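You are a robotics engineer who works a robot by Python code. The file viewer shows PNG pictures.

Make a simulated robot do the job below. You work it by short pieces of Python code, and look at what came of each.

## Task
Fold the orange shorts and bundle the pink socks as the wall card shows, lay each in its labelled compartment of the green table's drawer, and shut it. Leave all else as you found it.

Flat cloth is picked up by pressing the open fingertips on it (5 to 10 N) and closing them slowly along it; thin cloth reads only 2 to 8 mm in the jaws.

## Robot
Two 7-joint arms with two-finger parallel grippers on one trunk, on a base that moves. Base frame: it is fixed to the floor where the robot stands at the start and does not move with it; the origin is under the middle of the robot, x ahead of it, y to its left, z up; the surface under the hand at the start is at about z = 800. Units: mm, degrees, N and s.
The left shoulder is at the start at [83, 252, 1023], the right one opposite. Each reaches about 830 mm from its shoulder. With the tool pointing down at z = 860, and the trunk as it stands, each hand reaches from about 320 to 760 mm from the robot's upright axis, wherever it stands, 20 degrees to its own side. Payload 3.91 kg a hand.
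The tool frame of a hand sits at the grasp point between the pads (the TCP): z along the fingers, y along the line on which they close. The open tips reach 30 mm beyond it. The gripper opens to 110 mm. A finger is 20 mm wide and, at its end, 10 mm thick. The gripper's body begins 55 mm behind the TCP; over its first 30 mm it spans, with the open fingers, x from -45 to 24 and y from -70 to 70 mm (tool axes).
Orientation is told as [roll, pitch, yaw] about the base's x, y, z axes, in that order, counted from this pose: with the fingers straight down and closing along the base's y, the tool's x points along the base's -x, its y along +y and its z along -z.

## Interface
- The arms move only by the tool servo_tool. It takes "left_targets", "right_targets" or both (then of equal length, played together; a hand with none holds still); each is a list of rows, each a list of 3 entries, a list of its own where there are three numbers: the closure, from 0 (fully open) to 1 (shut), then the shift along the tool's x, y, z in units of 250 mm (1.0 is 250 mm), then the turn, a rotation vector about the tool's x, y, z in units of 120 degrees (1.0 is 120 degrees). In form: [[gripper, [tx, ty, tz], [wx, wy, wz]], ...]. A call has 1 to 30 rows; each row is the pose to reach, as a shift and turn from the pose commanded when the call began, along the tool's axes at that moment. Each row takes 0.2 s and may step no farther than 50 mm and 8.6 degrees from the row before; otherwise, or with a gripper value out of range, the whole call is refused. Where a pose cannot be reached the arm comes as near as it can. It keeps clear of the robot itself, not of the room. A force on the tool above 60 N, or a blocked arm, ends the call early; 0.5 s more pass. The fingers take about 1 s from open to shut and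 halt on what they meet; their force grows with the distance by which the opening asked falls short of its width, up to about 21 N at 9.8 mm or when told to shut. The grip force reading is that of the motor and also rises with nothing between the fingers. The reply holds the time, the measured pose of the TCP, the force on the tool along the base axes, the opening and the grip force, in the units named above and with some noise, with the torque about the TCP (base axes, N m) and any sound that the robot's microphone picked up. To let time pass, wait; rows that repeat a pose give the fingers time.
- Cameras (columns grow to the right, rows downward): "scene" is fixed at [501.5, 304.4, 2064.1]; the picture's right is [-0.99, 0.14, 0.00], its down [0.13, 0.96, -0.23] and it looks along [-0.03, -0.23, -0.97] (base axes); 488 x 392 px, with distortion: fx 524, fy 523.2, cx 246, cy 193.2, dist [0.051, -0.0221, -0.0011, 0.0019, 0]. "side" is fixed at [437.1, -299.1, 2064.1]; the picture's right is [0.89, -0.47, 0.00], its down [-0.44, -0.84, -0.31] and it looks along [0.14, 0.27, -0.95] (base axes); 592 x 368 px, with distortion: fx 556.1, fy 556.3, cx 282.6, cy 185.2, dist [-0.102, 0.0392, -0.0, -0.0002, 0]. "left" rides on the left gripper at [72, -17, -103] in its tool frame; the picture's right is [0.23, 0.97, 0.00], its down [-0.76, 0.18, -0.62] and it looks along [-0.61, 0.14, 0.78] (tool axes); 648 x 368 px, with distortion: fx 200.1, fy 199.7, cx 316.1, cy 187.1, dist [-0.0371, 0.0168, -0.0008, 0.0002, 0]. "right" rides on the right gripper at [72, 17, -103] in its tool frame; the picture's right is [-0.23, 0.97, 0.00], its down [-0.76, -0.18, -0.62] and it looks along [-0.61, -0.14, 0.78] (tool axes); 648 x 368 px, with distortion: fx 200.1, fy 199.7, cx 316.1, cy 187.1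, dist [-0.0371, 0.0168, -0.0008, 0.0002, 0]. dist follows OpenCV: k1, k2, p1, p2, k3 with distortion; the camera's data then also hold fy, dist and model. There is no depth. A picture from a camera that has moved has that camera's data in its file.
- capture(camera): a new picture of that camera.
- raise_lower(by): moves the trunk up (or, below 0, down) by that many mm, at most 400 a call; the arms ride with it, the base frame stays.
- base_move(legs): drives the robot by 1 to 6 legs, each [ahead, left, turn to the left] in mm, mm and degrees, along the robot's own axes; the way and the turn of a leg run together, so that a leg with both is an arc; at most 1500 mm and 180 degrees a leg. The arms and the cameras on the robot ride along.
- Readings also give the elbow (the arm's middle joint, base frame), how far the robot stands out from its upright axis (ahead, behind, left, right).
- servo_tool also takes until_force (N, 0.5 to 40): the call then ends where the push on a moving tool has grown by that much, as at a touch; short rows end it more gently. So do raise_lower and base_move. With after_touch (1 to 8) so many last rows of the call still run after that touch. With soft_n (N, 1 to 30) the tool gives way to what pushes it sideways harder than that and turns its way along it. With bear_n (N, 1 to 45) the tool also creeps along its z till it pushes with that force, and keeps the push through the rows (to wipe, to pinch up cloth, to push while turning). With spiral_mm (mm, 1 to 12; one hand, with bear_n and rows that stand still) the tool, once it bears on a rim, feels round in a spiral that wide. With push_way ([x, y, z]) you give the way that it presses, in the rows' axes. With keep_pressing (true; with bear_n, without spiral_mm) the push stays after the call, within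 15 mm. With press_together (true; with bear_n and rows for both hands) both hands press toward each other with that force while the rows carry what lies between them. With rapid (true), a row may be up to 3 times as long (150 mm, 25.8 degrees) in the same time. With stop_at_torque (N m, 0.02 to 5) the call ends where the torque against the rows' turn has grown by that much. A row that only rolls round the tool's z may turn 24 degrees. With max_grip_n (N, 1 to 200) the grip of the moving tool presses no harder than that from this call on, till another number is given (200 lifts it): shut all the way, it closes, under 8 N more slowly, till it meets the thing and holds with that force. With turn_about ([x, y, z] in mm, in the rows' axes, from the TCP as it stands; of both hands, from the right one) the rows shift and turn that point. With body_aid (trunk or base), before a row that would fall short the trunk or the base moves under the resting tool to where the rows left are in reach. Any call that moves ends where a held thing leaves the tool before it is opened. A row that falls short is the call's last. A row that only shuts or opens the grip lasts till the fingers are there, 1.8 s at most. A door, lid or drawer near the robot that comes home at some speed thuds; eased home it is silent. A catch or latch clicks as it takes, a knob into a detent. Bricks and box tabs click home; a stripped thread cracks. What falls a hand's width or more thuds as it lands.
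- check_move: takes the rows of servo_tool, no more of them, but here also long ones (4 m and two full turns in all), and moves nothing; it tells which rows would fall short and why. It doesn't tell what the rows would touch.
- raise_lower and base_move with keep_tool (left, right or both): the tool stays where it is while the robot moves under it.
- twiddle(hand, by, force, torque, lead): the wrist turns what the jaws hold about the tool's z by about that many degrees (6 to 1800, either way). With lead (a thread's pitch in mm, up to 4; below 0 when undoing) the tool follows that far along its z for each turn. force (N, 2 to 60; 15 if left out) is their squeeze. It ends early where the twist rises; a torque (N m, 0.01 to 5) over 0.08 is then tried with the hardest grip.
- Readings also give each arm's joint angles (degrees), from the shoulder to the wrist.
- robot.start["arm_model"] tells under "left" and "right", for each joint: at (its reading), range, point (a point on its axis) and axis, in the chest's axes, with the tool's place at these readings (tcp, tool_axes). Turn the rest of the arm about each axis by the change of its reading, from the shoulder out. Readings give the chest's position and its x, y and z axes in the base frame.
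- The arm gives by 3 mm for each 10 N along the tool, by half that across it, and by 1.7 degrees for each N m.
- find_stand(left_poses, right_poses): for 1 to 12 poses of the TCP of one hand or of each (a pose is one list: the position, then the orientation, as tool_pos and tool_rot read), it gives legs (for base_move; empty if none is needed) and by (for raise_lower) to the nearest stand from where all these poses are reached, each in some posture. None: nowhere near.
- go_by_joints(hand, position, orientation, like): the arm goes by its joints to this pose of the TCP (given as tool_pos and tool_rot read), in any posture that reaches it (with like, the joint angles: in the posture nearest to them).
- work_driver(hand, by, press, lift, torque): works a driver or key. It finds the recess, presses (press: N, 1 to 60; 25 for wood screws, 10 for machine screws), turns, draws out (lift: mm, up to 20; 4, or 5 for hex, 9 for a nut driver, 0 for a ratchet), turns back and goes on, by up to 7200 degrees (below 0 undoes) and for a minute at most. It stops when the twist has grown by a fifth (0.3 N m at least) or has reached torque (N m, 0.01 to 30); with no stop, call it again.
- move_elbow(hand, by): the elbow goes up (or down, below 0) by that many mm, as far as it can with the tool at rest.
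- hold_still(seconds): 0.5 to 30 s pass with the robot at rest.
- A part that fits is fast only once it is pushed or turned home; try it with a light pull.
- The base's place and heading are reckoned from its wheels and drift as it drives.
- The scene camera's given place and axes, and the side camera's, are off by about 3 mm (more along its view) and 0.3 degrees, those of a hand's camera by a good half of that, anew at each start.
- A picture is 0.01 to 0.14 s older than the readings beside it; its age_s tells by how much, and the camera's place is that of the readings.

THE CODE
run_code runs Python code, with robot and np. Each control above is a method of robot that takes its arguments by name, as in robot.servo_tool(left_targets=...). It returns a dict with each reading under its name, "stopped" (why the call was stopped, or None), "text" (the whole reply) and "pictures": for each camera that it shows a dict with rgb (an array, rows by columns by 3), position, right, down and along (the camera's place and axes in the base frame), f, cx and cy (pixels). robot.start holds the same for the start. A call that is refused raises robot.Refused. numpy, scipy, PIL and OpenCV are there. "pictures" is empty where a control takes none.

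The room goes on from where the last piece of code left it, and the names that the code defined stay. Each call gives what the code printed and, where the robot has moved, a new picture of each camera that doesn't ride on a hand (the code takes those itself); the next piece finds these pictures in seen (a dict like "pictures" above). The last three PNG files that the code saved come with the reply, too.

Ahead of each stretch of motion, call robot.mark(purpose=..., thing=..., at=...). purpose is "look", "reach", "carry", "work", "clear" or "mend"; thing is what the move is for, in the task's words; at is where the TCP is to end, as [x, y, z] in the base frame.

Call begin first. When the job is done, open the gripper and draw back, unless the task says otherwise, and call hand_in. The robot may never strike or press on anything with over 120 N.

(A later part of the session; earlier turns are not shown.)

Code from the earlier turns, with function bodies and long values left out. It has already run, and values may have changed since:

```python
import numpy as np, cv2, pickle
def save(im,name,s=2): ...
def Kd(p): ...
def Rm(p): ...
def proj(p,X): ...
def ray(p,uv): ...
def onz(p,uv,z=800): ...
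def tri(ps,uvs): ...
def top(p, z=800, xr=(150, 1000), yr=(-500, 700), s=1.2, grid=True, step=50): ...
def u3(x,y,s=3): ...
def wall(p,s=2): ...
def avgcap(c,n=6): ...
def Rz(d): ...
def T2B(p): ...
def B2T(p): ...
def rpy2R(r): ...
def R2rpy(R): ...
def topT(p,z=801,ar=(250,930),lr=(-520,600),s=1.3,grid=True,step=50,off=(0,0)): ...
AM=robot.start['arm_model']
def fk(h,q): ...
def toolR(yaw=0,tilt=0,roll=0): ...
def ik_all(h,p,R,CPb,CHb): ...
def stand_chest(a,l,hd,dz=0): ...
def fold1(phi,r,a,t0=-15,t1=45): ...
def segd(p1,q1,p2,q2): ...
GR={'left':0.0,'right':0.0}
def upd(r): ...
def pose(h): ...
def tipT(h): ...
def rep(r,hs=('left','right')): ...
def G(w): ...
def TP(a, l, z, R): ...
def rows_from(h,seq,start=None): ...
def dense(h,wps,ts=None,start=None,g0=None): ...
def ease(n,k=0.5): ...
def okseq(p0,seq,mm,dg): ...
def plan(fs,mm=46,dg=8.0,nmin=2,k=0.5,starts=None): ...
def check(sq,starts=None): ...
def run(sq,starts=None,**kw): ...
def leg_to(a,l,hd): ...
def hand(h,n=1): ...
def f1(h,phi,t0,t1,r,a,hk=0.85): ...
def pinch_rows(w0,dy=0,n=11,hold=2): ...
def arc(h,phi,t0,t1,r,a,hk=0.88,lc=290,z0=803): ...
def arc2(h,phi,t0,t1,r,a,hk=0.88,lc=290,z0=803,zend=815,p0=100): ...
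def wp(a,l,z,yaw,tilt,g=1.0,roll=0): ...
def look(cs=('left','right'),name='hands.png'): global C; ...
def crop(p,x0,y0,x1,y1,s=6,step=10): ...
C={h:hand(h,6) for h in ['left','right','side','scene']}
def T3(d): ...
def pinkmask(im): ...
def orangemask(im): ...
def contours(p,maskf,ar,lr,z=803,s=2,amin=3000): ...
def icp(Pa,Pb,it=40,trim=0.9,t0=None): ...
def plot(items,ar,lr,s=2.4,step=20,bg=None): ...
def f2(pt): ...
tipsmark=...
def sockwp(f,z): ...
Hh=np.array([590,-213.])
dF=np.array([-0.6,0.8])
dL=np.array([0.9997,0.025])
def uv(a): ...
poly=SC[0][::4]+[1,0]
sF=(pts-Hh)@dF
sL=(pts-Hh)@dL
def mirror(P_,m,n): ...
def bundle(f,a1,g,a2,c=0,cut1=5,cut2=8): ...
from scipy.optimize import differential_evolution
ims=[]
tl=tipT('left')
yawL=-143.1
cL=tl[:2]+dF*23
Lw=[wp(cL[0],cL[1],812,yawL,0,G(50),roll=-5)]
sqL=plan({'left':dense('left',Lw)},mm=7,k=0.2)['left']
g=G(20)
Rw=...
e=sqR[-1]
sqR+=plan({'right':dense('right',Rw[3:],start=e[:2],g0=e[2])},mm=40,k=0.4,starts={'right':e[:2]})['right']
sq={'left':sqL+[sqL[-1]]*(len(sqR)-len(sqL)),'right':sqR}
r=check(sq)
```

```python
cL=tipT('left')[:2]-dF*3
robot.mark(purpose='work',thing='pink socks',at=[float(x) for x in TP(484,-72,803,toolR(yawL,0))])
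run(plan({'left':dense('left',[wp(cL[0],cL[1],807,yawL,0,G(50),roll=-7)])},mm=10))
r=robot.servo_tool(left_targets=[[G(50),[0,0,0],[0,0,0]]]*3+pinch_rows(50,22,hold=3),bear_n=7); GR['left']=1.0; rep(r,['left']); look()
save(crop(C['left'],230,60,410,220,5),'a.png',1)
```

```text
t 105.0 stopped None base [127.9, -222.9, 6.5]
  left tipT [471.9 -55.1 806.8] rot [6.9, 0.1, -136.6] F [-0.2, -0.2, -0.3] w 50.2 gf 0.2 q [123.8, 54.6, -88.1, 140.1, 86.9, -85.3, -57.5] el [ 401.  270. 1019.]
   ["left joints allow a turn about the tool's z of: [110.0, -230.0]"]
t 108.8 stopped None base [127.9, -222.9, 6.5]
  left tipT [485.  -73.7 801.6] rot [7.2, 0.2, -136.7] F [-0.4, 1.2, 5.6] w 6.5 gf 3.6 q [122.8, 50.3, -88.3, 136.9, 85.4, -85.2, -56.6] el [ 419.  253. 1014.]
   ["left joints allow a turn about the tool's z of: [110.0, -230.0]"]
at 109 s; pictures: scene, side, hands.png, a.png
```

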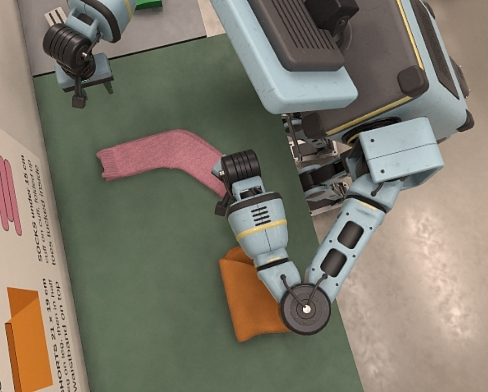

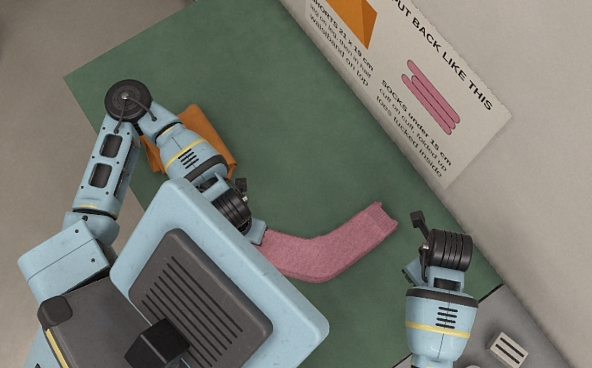

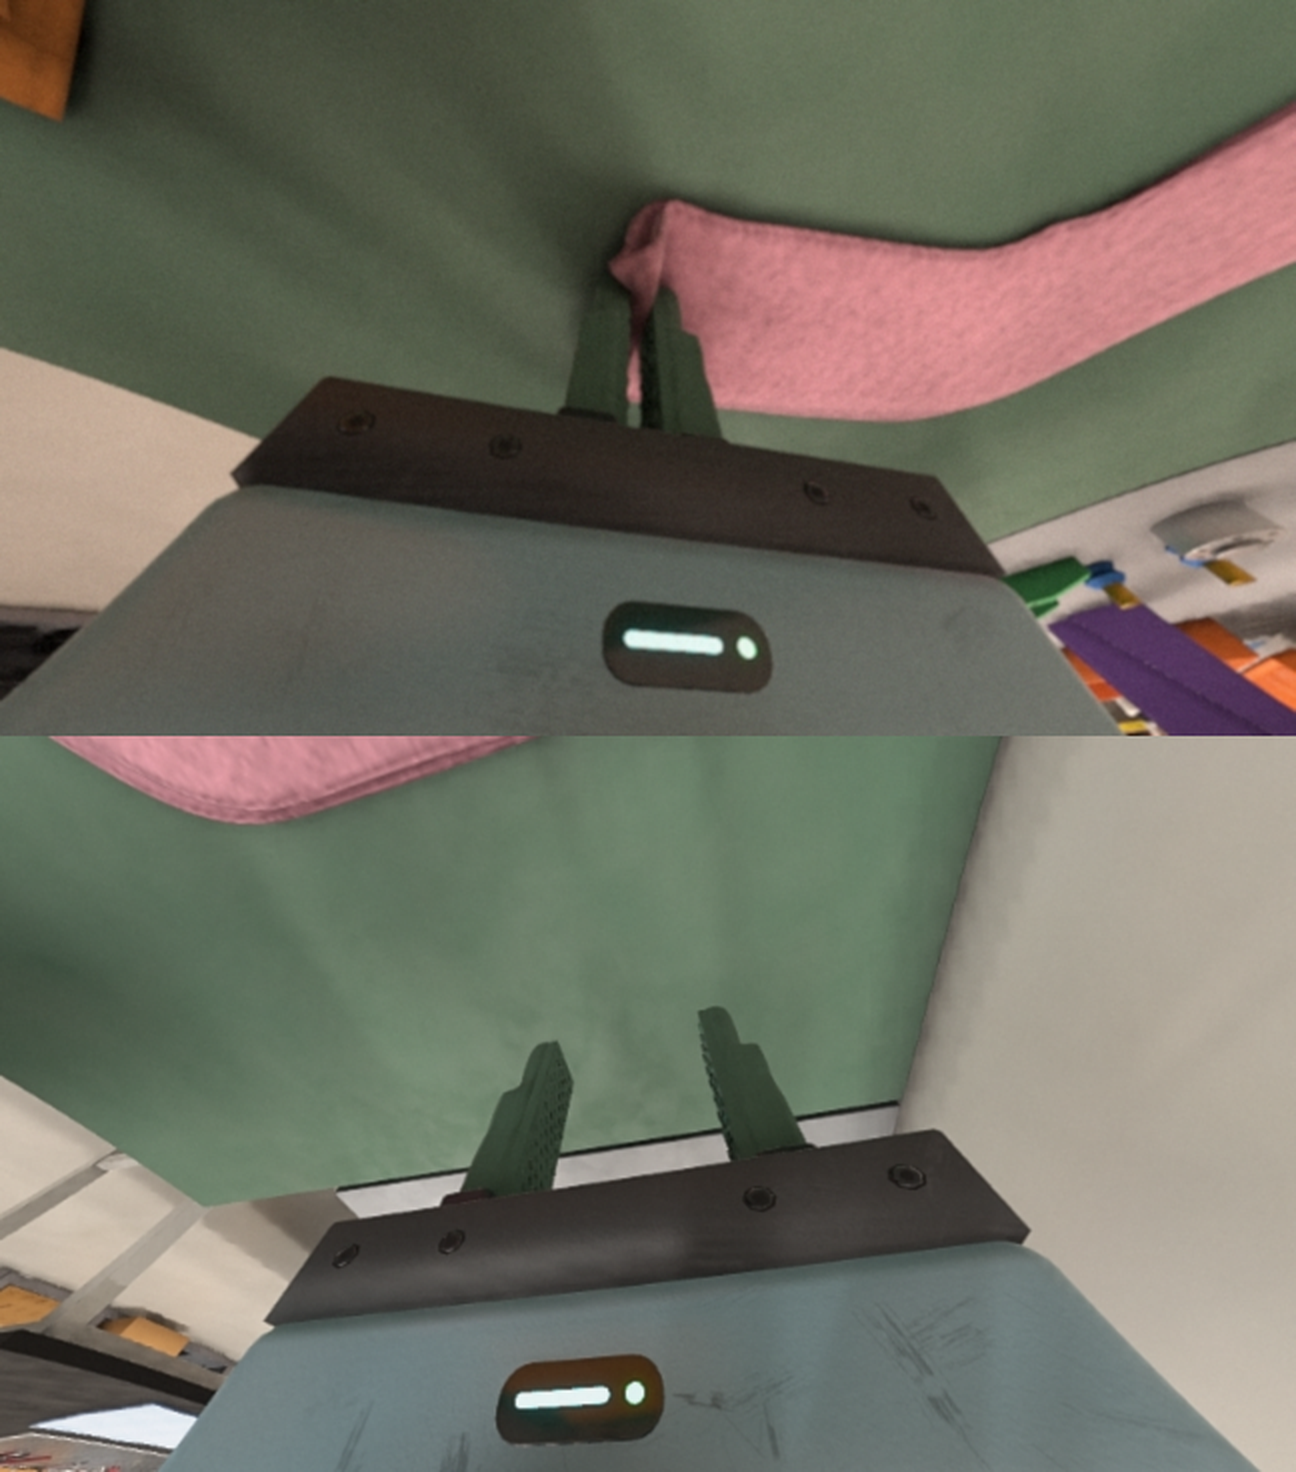

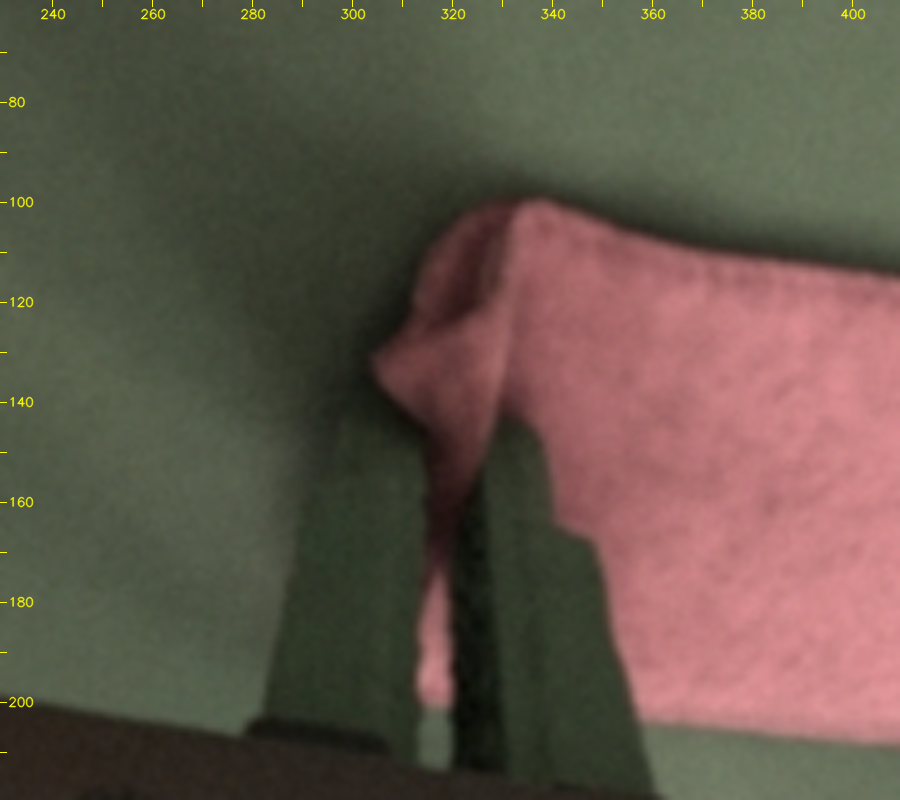

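```python
m1=Hh+62*dF; n1=uv(145); g0=tipT('left')[:2]; d0=(g0-m1)@n1; ft=g0-d0*n1; print(d0,ft)
def toe(d,z,roll=-5,g=1.0,yaw=None):
    p=ft+d*n1; f=np.clip((d0-d)/(d0+70),0,1)
    return wp(p[0],p[1],z,yawL+36*f if yaw is None else yaw,0,g,roll=roll)
Lw=[toe(97,836),toe(62,874),toe(15,895),toe(-32,887),toe(-68,860),toe(-85,838)]
sq=plan({'left':dense('left',Lw)},mm=22); r=check(sq)
if 'short' not in r['text']:
    robot.mark(purpose='work',thing='pink socks',at=[float(x) for x in sq['left'][-1][0]])
    run(sq); look()
    b=bundle(62,145,80,-10,c=50,cut1=6,cut2=10); hl=lambda k: cv2.convexHull(b['Q'][k].astype(np.float32))[:,0]
    save(np.hstack([plot([(hl(b['t']),(0,255,255)),(hl(~b['t']&~b['cu']),(255,255,0))],(470,820),(-320,-60),2.4,bg=topT(C[c],ar=(470,820),lr=(-320,-60),s=2.4,z=812,step=20)) for c in ['side','scene','left']]),'b.png',1)
```

```text
107.02830994550061 [ 572.63574262 -135.07162371]
check 16 rows: every row is in reach
t 112.5 stopped None base [127.9, -222.8, 6.5]
  left tipT [ 643.  -184.   834.2] rot [4.9, 0.0, -100.9] F [0.3, -0.3, -0.1] w 6.1 gf 2.9 q [128.6, 20.7, -89.7, 93.4, 89.8, -88.7, -34.7] el [ 505.  105. 1044.]
   ["left joints allow a turn about the tool's z of: [130.0, -200.0]"]
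at 112 s; pictures: scene, side, hands.png, b.png
```

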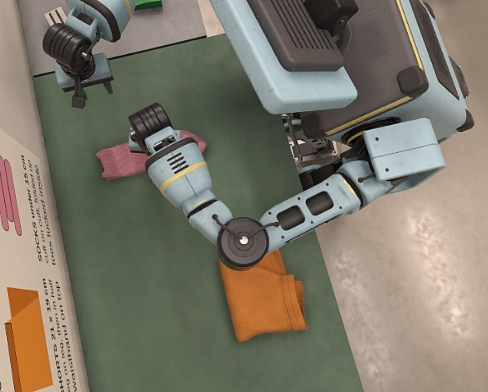

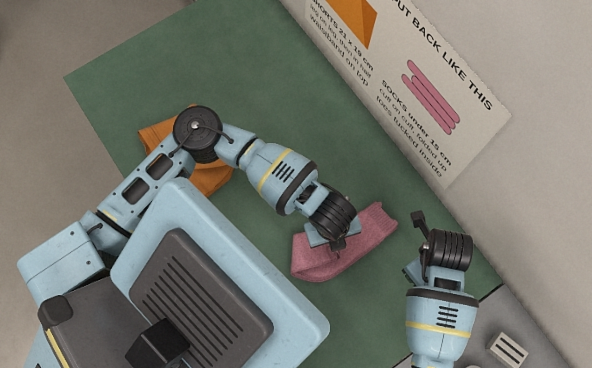

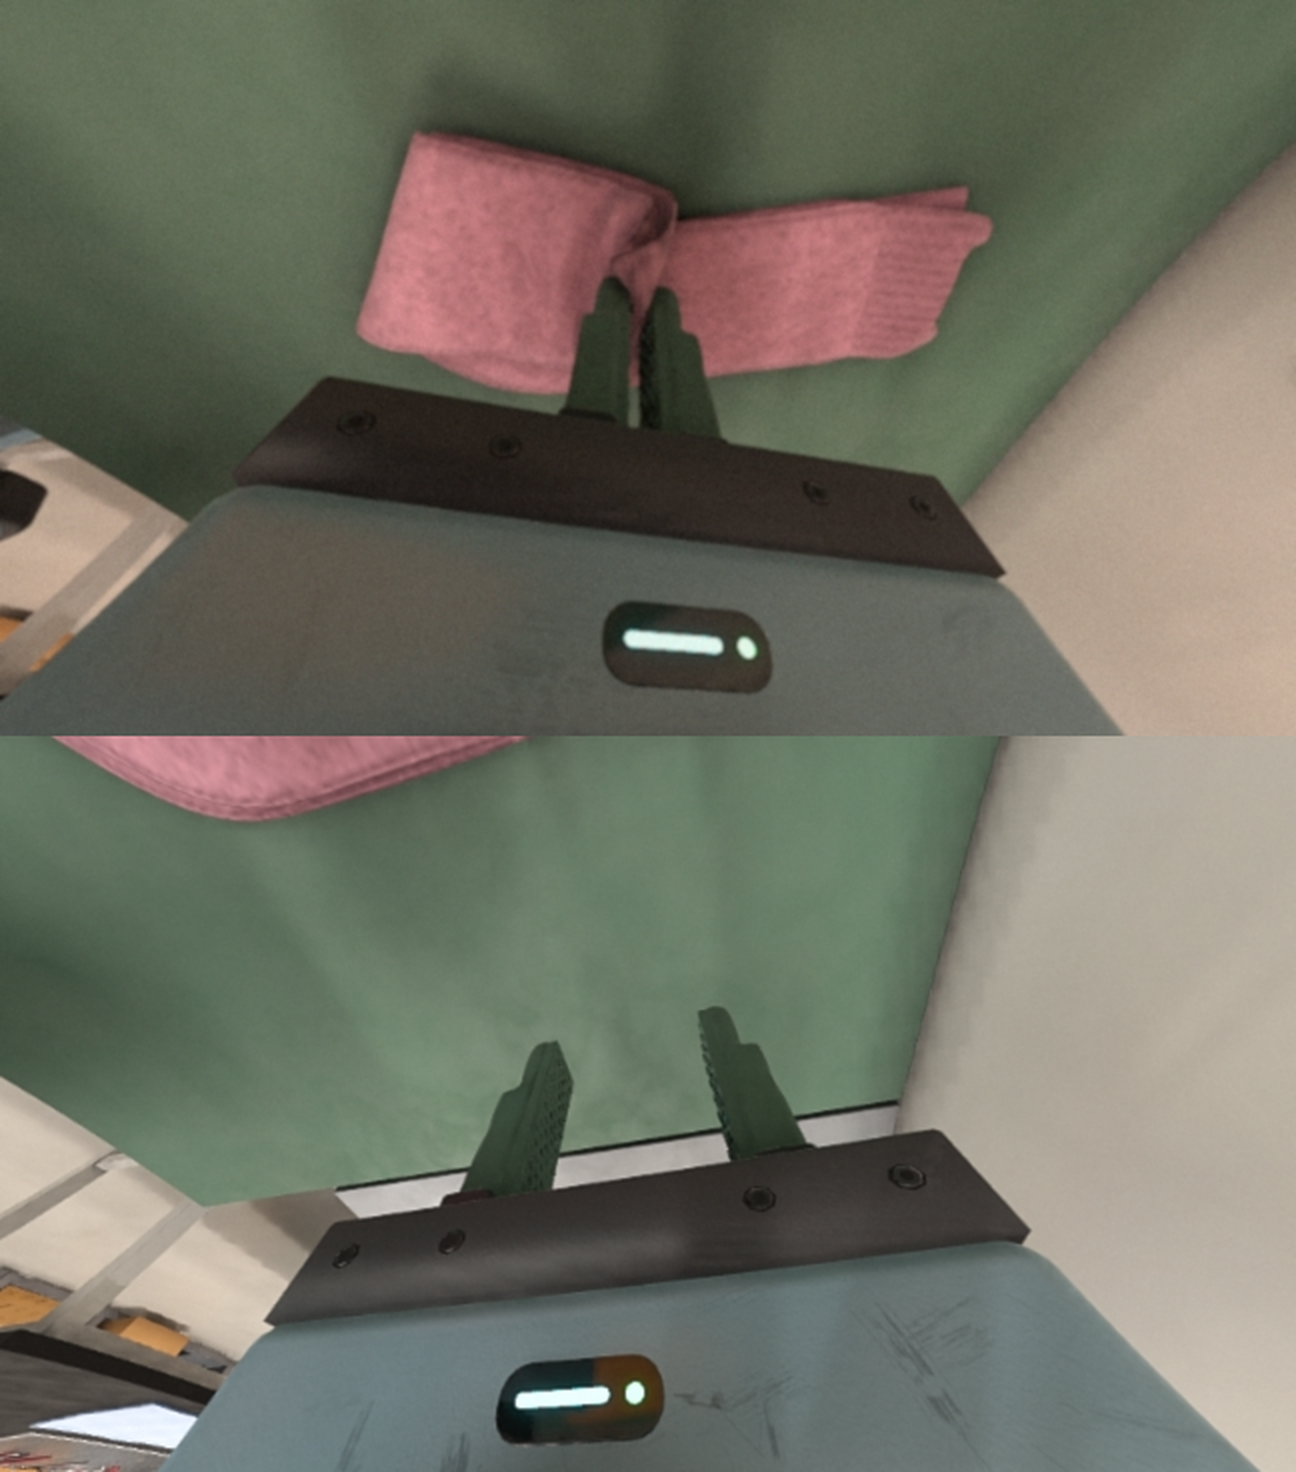

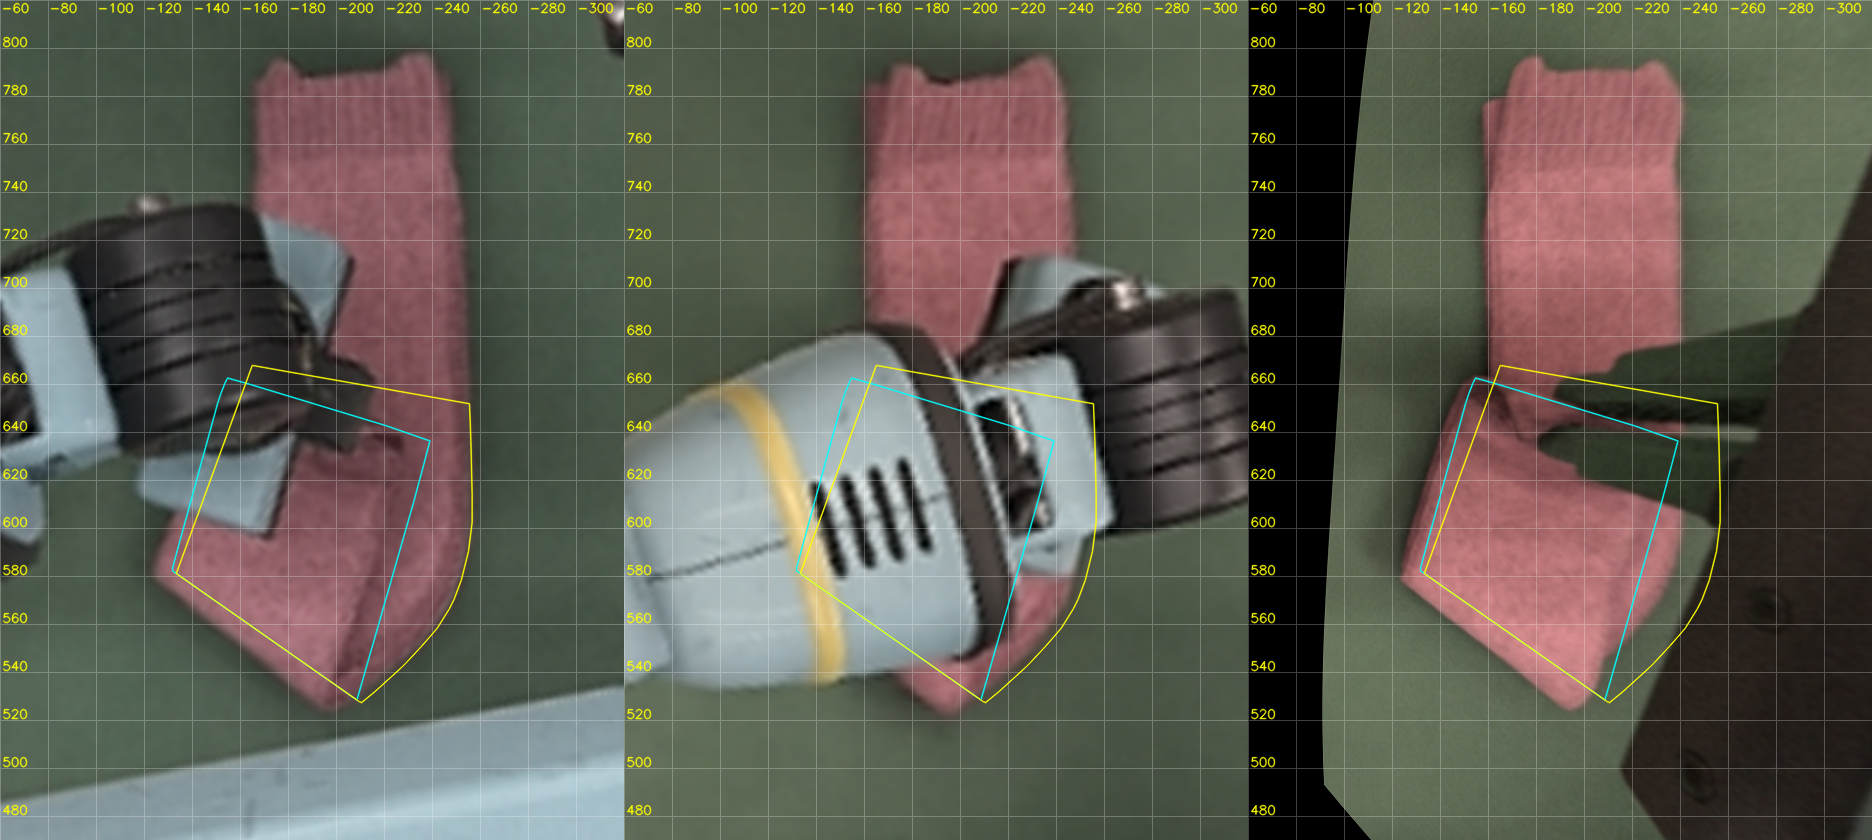

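```python
Lw=[toe(-99,834,roll=-5)]
sq=plan({'left':dense('left',Lw)},mm=7); e=sq['left'][-1]
Lw2=[toe(-92,831,roll=-18),toe(-80,832,roll=-33)]
sq['left']+=plan({'left':dense('left',Lw2,start=e[:2],g0=1.0)},mm=14,starts={'left':e[:2]})['left']
r=check(sq)
if 'short' not in r['text']:
    robot.mark(purpose='work',thing='pink socks',at=[float(x) for x in sq['left'][-1][0]])
    run(sq); look()
    save(np.hstack([plot([(hl(b['t']),(0,255,255)),(hl(~b['t']&~b['cu']),(255,255,0))],(470,820),(-320,-60),2.4,bg=topT(C[c],ar=(470,820),lr=(-320,-60),s=2.4,z=812,step=20)) for c in ['side','scene','left']]),'b.png',1)
```

```text
check 7 rows: every row is in reach
t 114.2 stopped None base [127.9, -222.8, 6.5]
  left tipT [ 637.4 -180.7  832.9] rot [32.8, 0.0, -100.5] F [0.3, -0.3, 0.1] w 5.9 gf 2.4 q [126.8, 30.6, -92.9, 119.3, 59.0, -78.0, -14.3] el [ 485.  160. 1031.]
   ["left joints allow a turn about the tool's z of: [180.0, -220.0]"]
at 114 s; pictures: scene, side, hands.png, b.png
```

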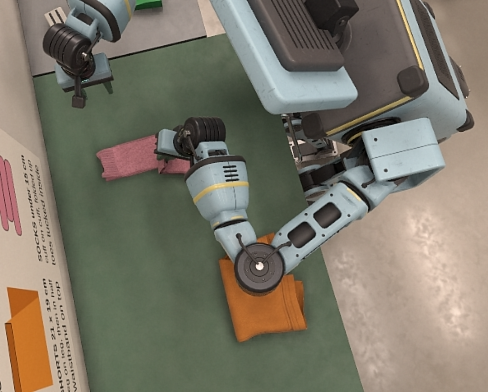

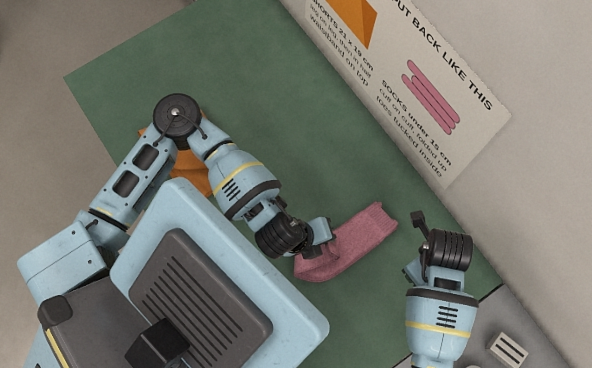

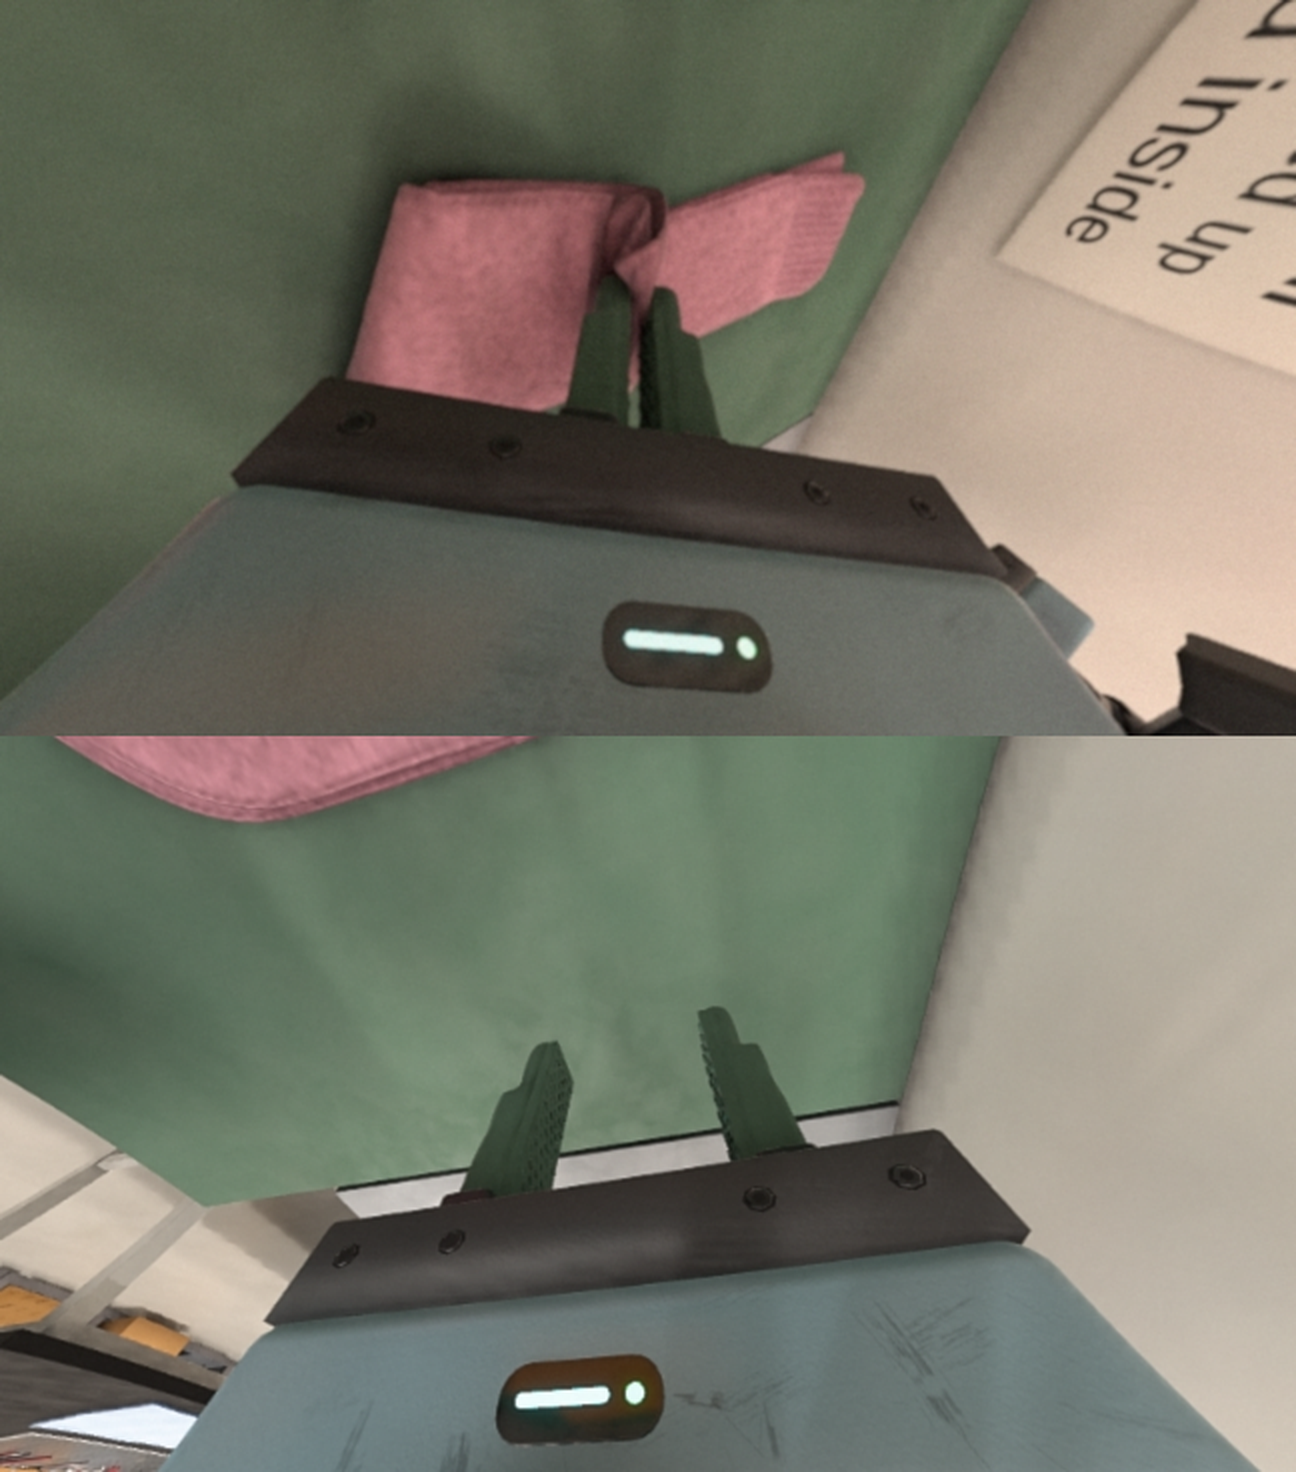

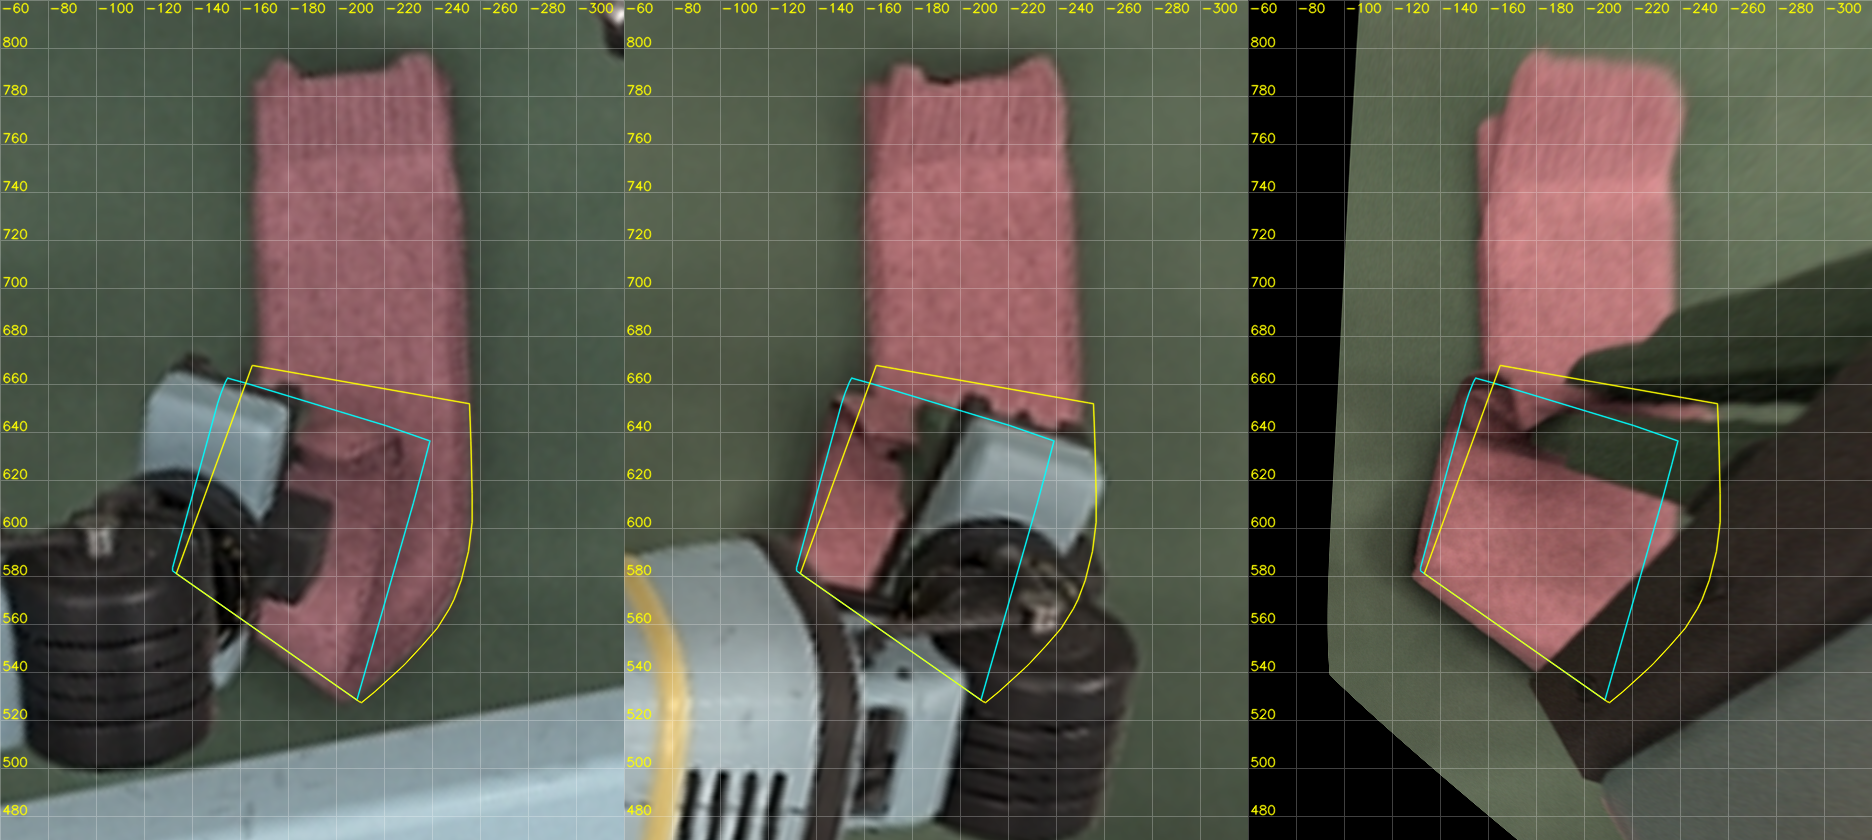

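```python
g=G(22)
Lw=[wp(614,-174,837,-107,0,g,roll=-16),wp(584,-165,835,-107,0,g,roll=0),wp(568,-158,848,-107,0,g,roll=0)]
sq=plan({'left':dense('left',Lw,g0=g)},mm=14,k=0.2); sq['left']=[(*pose('left'),g)]+sq['left']; e=sq['left'][-1]
sq['left']+=plan({'left':dense('left',[wp(560,-110,890,-100,0,G(40)),wp(560,-20,905,-90,0,G(60))],start=e[:2],g0=g)},mm=40,k=0.3,starts={'left':e[:2]})['left']
r=check(sq)
if 'short' not in r['text']:
    robot.mark(purpose='clear',thing='pink socks',at=[float(x) for x in sq['left'][-1][0]])
    run(sq); look()
    save(np.hstack([plot([(hl(~b['t']&~b['cu']),(255,255,0))],(470,820),(-320,-60),2.4,bg=topT(C[c],ar=(470,820),lr=(-320,-60),s=2.4,z=815,step=20)) for c in ['side','scene','left']]),'b.png',1)
```

```text
check 21 rows: every row is in reach
t 119.1 stopped None base [127.9, -222.8, 6.5]
  left tipT [560.8 -20.5 904.4] rot [-0.2, -0.1, -83.8] F [0.3, -0.2, -0.4] w 60.2 gf 0.0 q [135.1, 49.2, -84.5, 115.5, 102.5, -99.1, -22.7] el [ 419.  248. 1069.]
   ["left joints allow a turn about the tool's z of: [150.0, -200.0]"]
at 119 s; pictures: scene, side, hands.png, b.png
```

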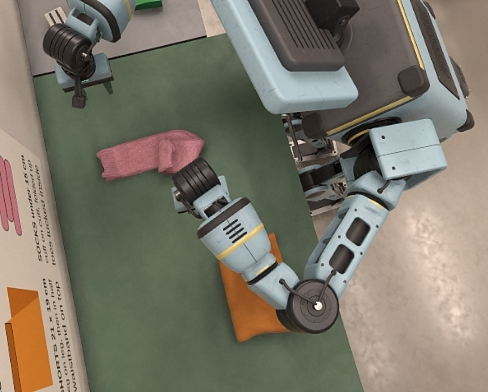

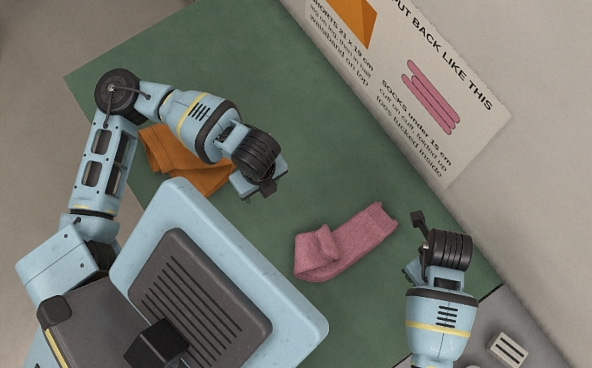

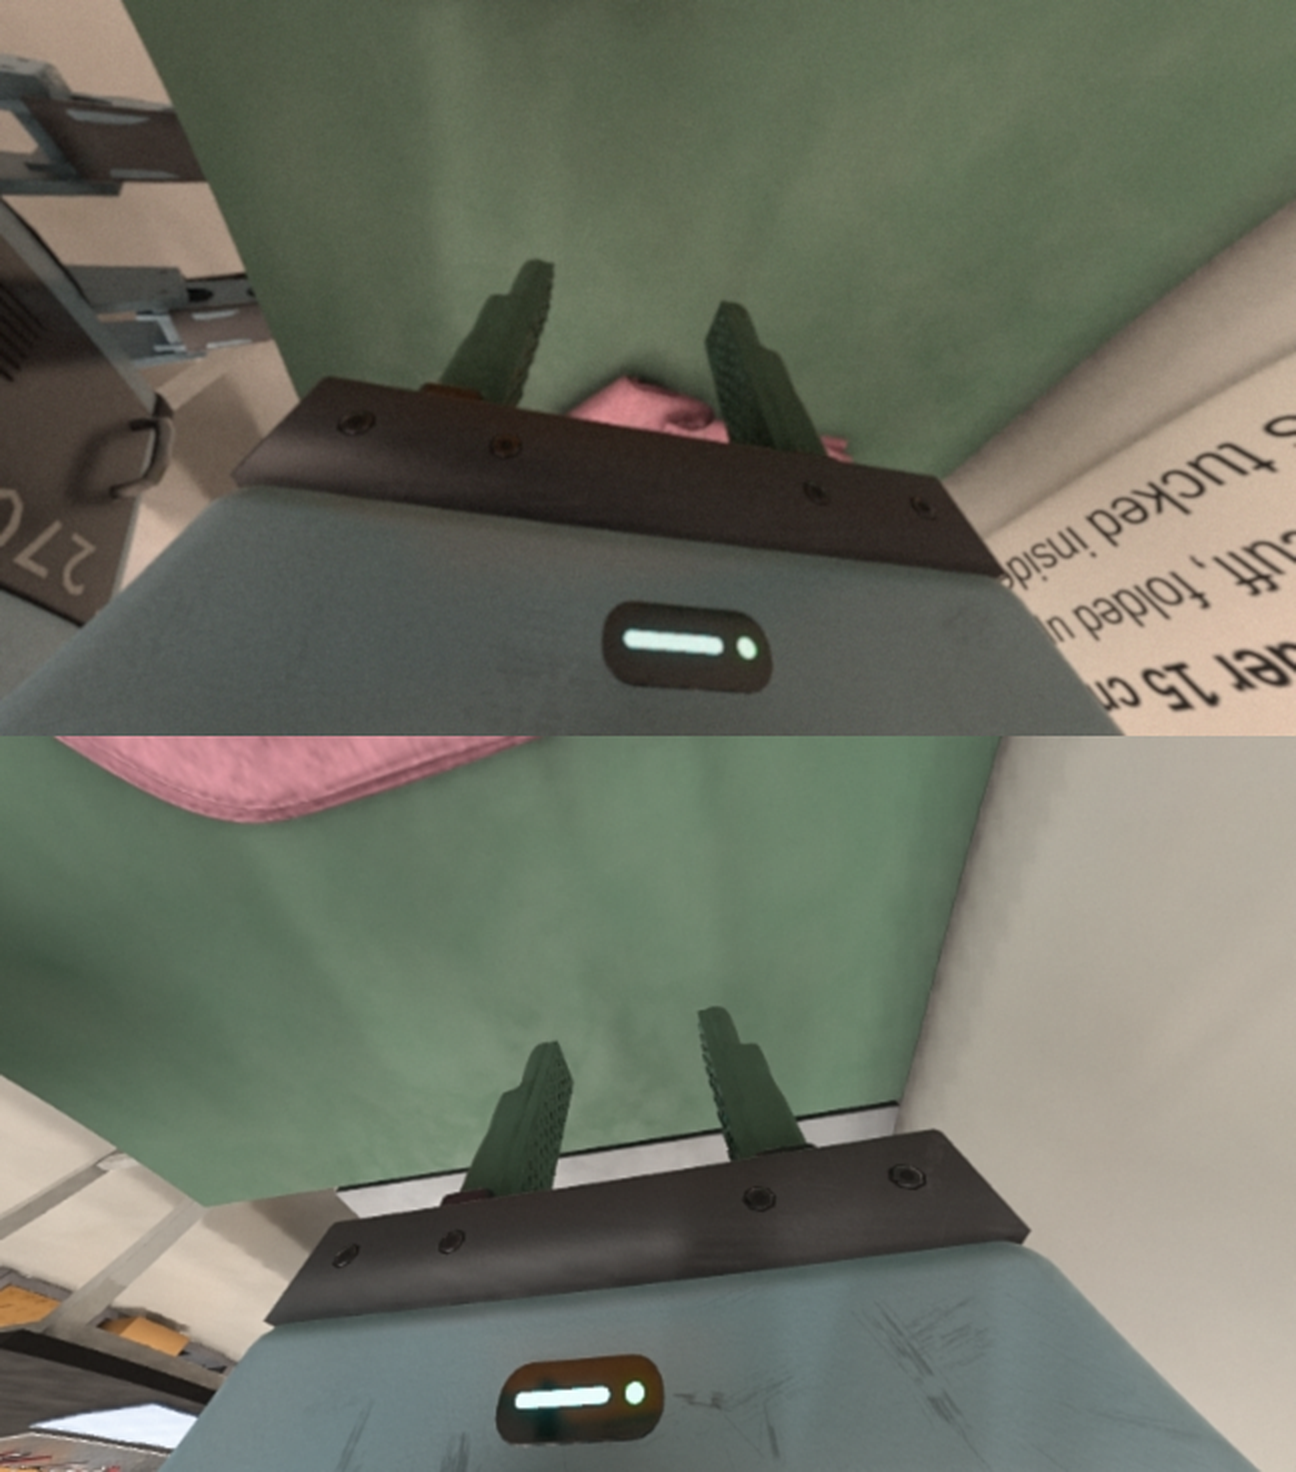

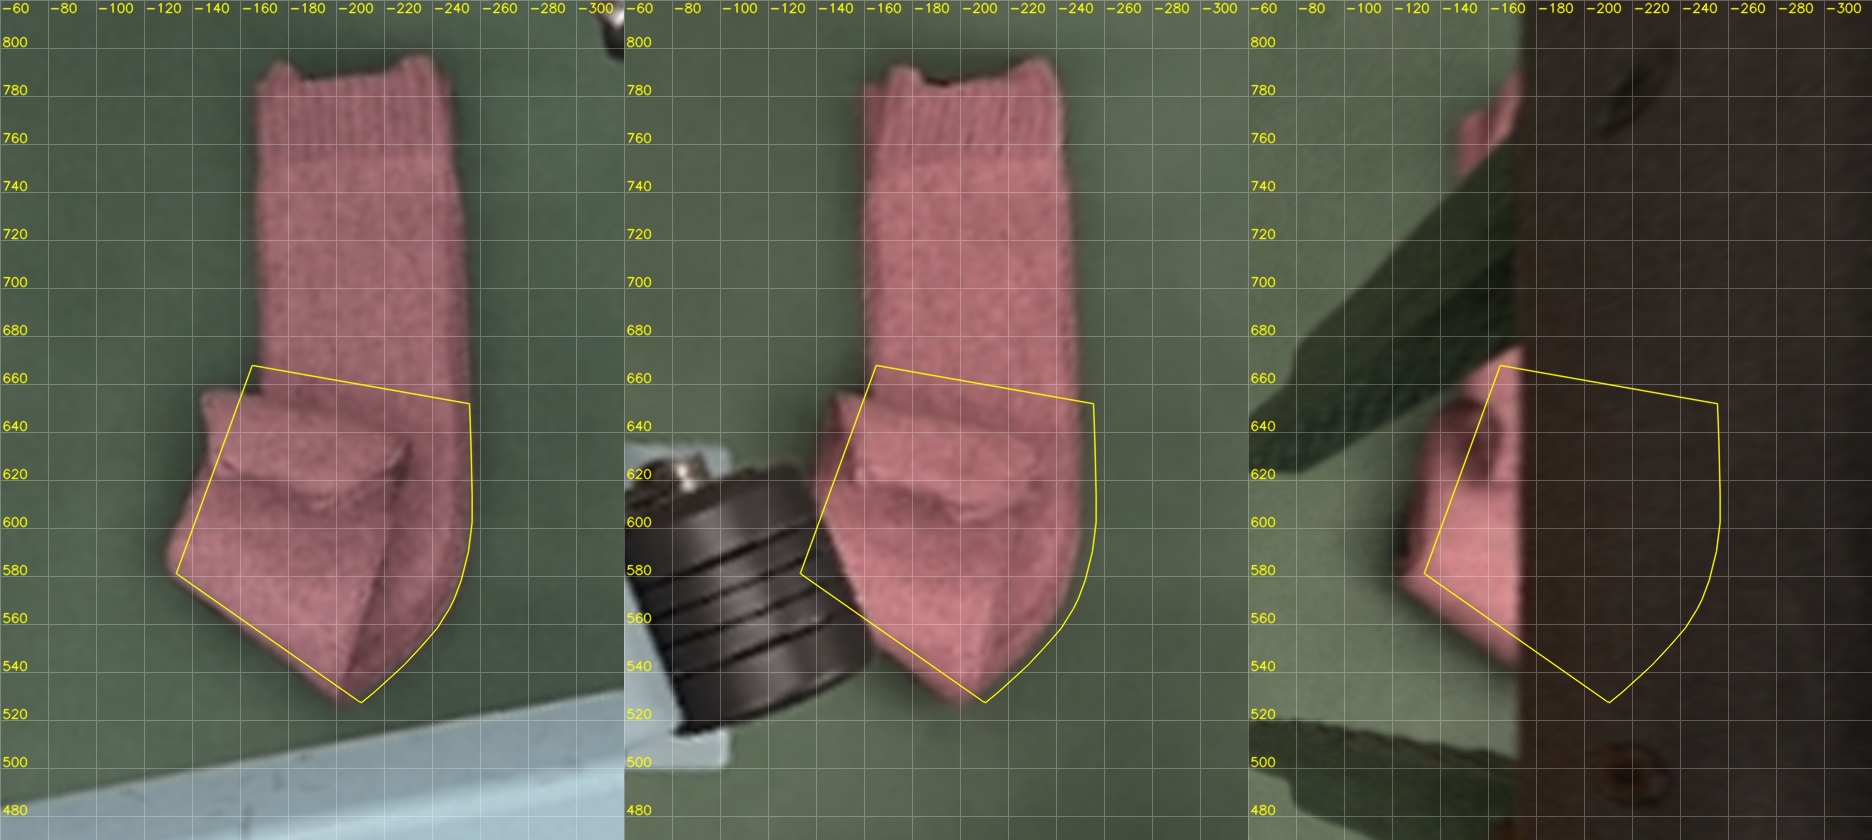

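```python
robot.mark(purpose='reach',thing='pink socks',at=[float(x) for x in TP(768,-200,822,toolR(-89,0))])
r=robot.base_move(legs=[[0,0,10]]); rep(r)
sq=plan({'right':dense('right',[wp(769,-200,824,-89,0,G(52),roll=7)])},mm=30); r=check(sq)
if 'short' not in r['text']:
    run(sq); look()
    a1=tipsmark(topT(C['right'],ar=(600,840),lr=(-290,-120),s=4,z=804,step=20),'right',(600,840),(-290,-120),4,52)
    save(np.hstack([a1,topT(C['scene'],ar=(600,840),lr=(-290,-120),s=4,z=804,step=20)]),'a.png',1)
```

```text
t 120.3 stopped None base [126.4, -224.8, 16.6]
  left tipT [516.   56.  904.3] rot [-0.2, 0.0, -73.8] F [0.2, -0.8, -0.3] w 60.2 gf 0.0 q [135.1, 49.1, -84.5, 115.5, 102.4, -99.2, -22.7] el [ 330.  296. 1069.]
  right tipT [ 755.  -235.9  890.6] rot [0.1, -0.2, -71.2] F [-0.1, 0.0, 0.2] w 50.5 gf 0.0 q [134.3, 15.2, -91.6, 60.3, -82.5, 95.6, -46.9] el [ 557. -470. 1077.]
check 4 rows: every row is in reach
t 121.6 stopped None base [126.4, -224.8, 16.6]
  right tipT [ 768.2 -199.8  823.6] rot [-6.9, 0.0, -82.5] F [-0.3, 0.2, 0.5] w 50.5 gf 0.1 q [127.2, 1.3, -92.8, 34.6, -81.5, 95.8, -47.4] el [ 551. -389. 1037.]
   ["right joints allow a turn about the tool's z of: [220.0, -120.0]"]
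at 122 s; pictures: scene, side, hands.png, a.png
```

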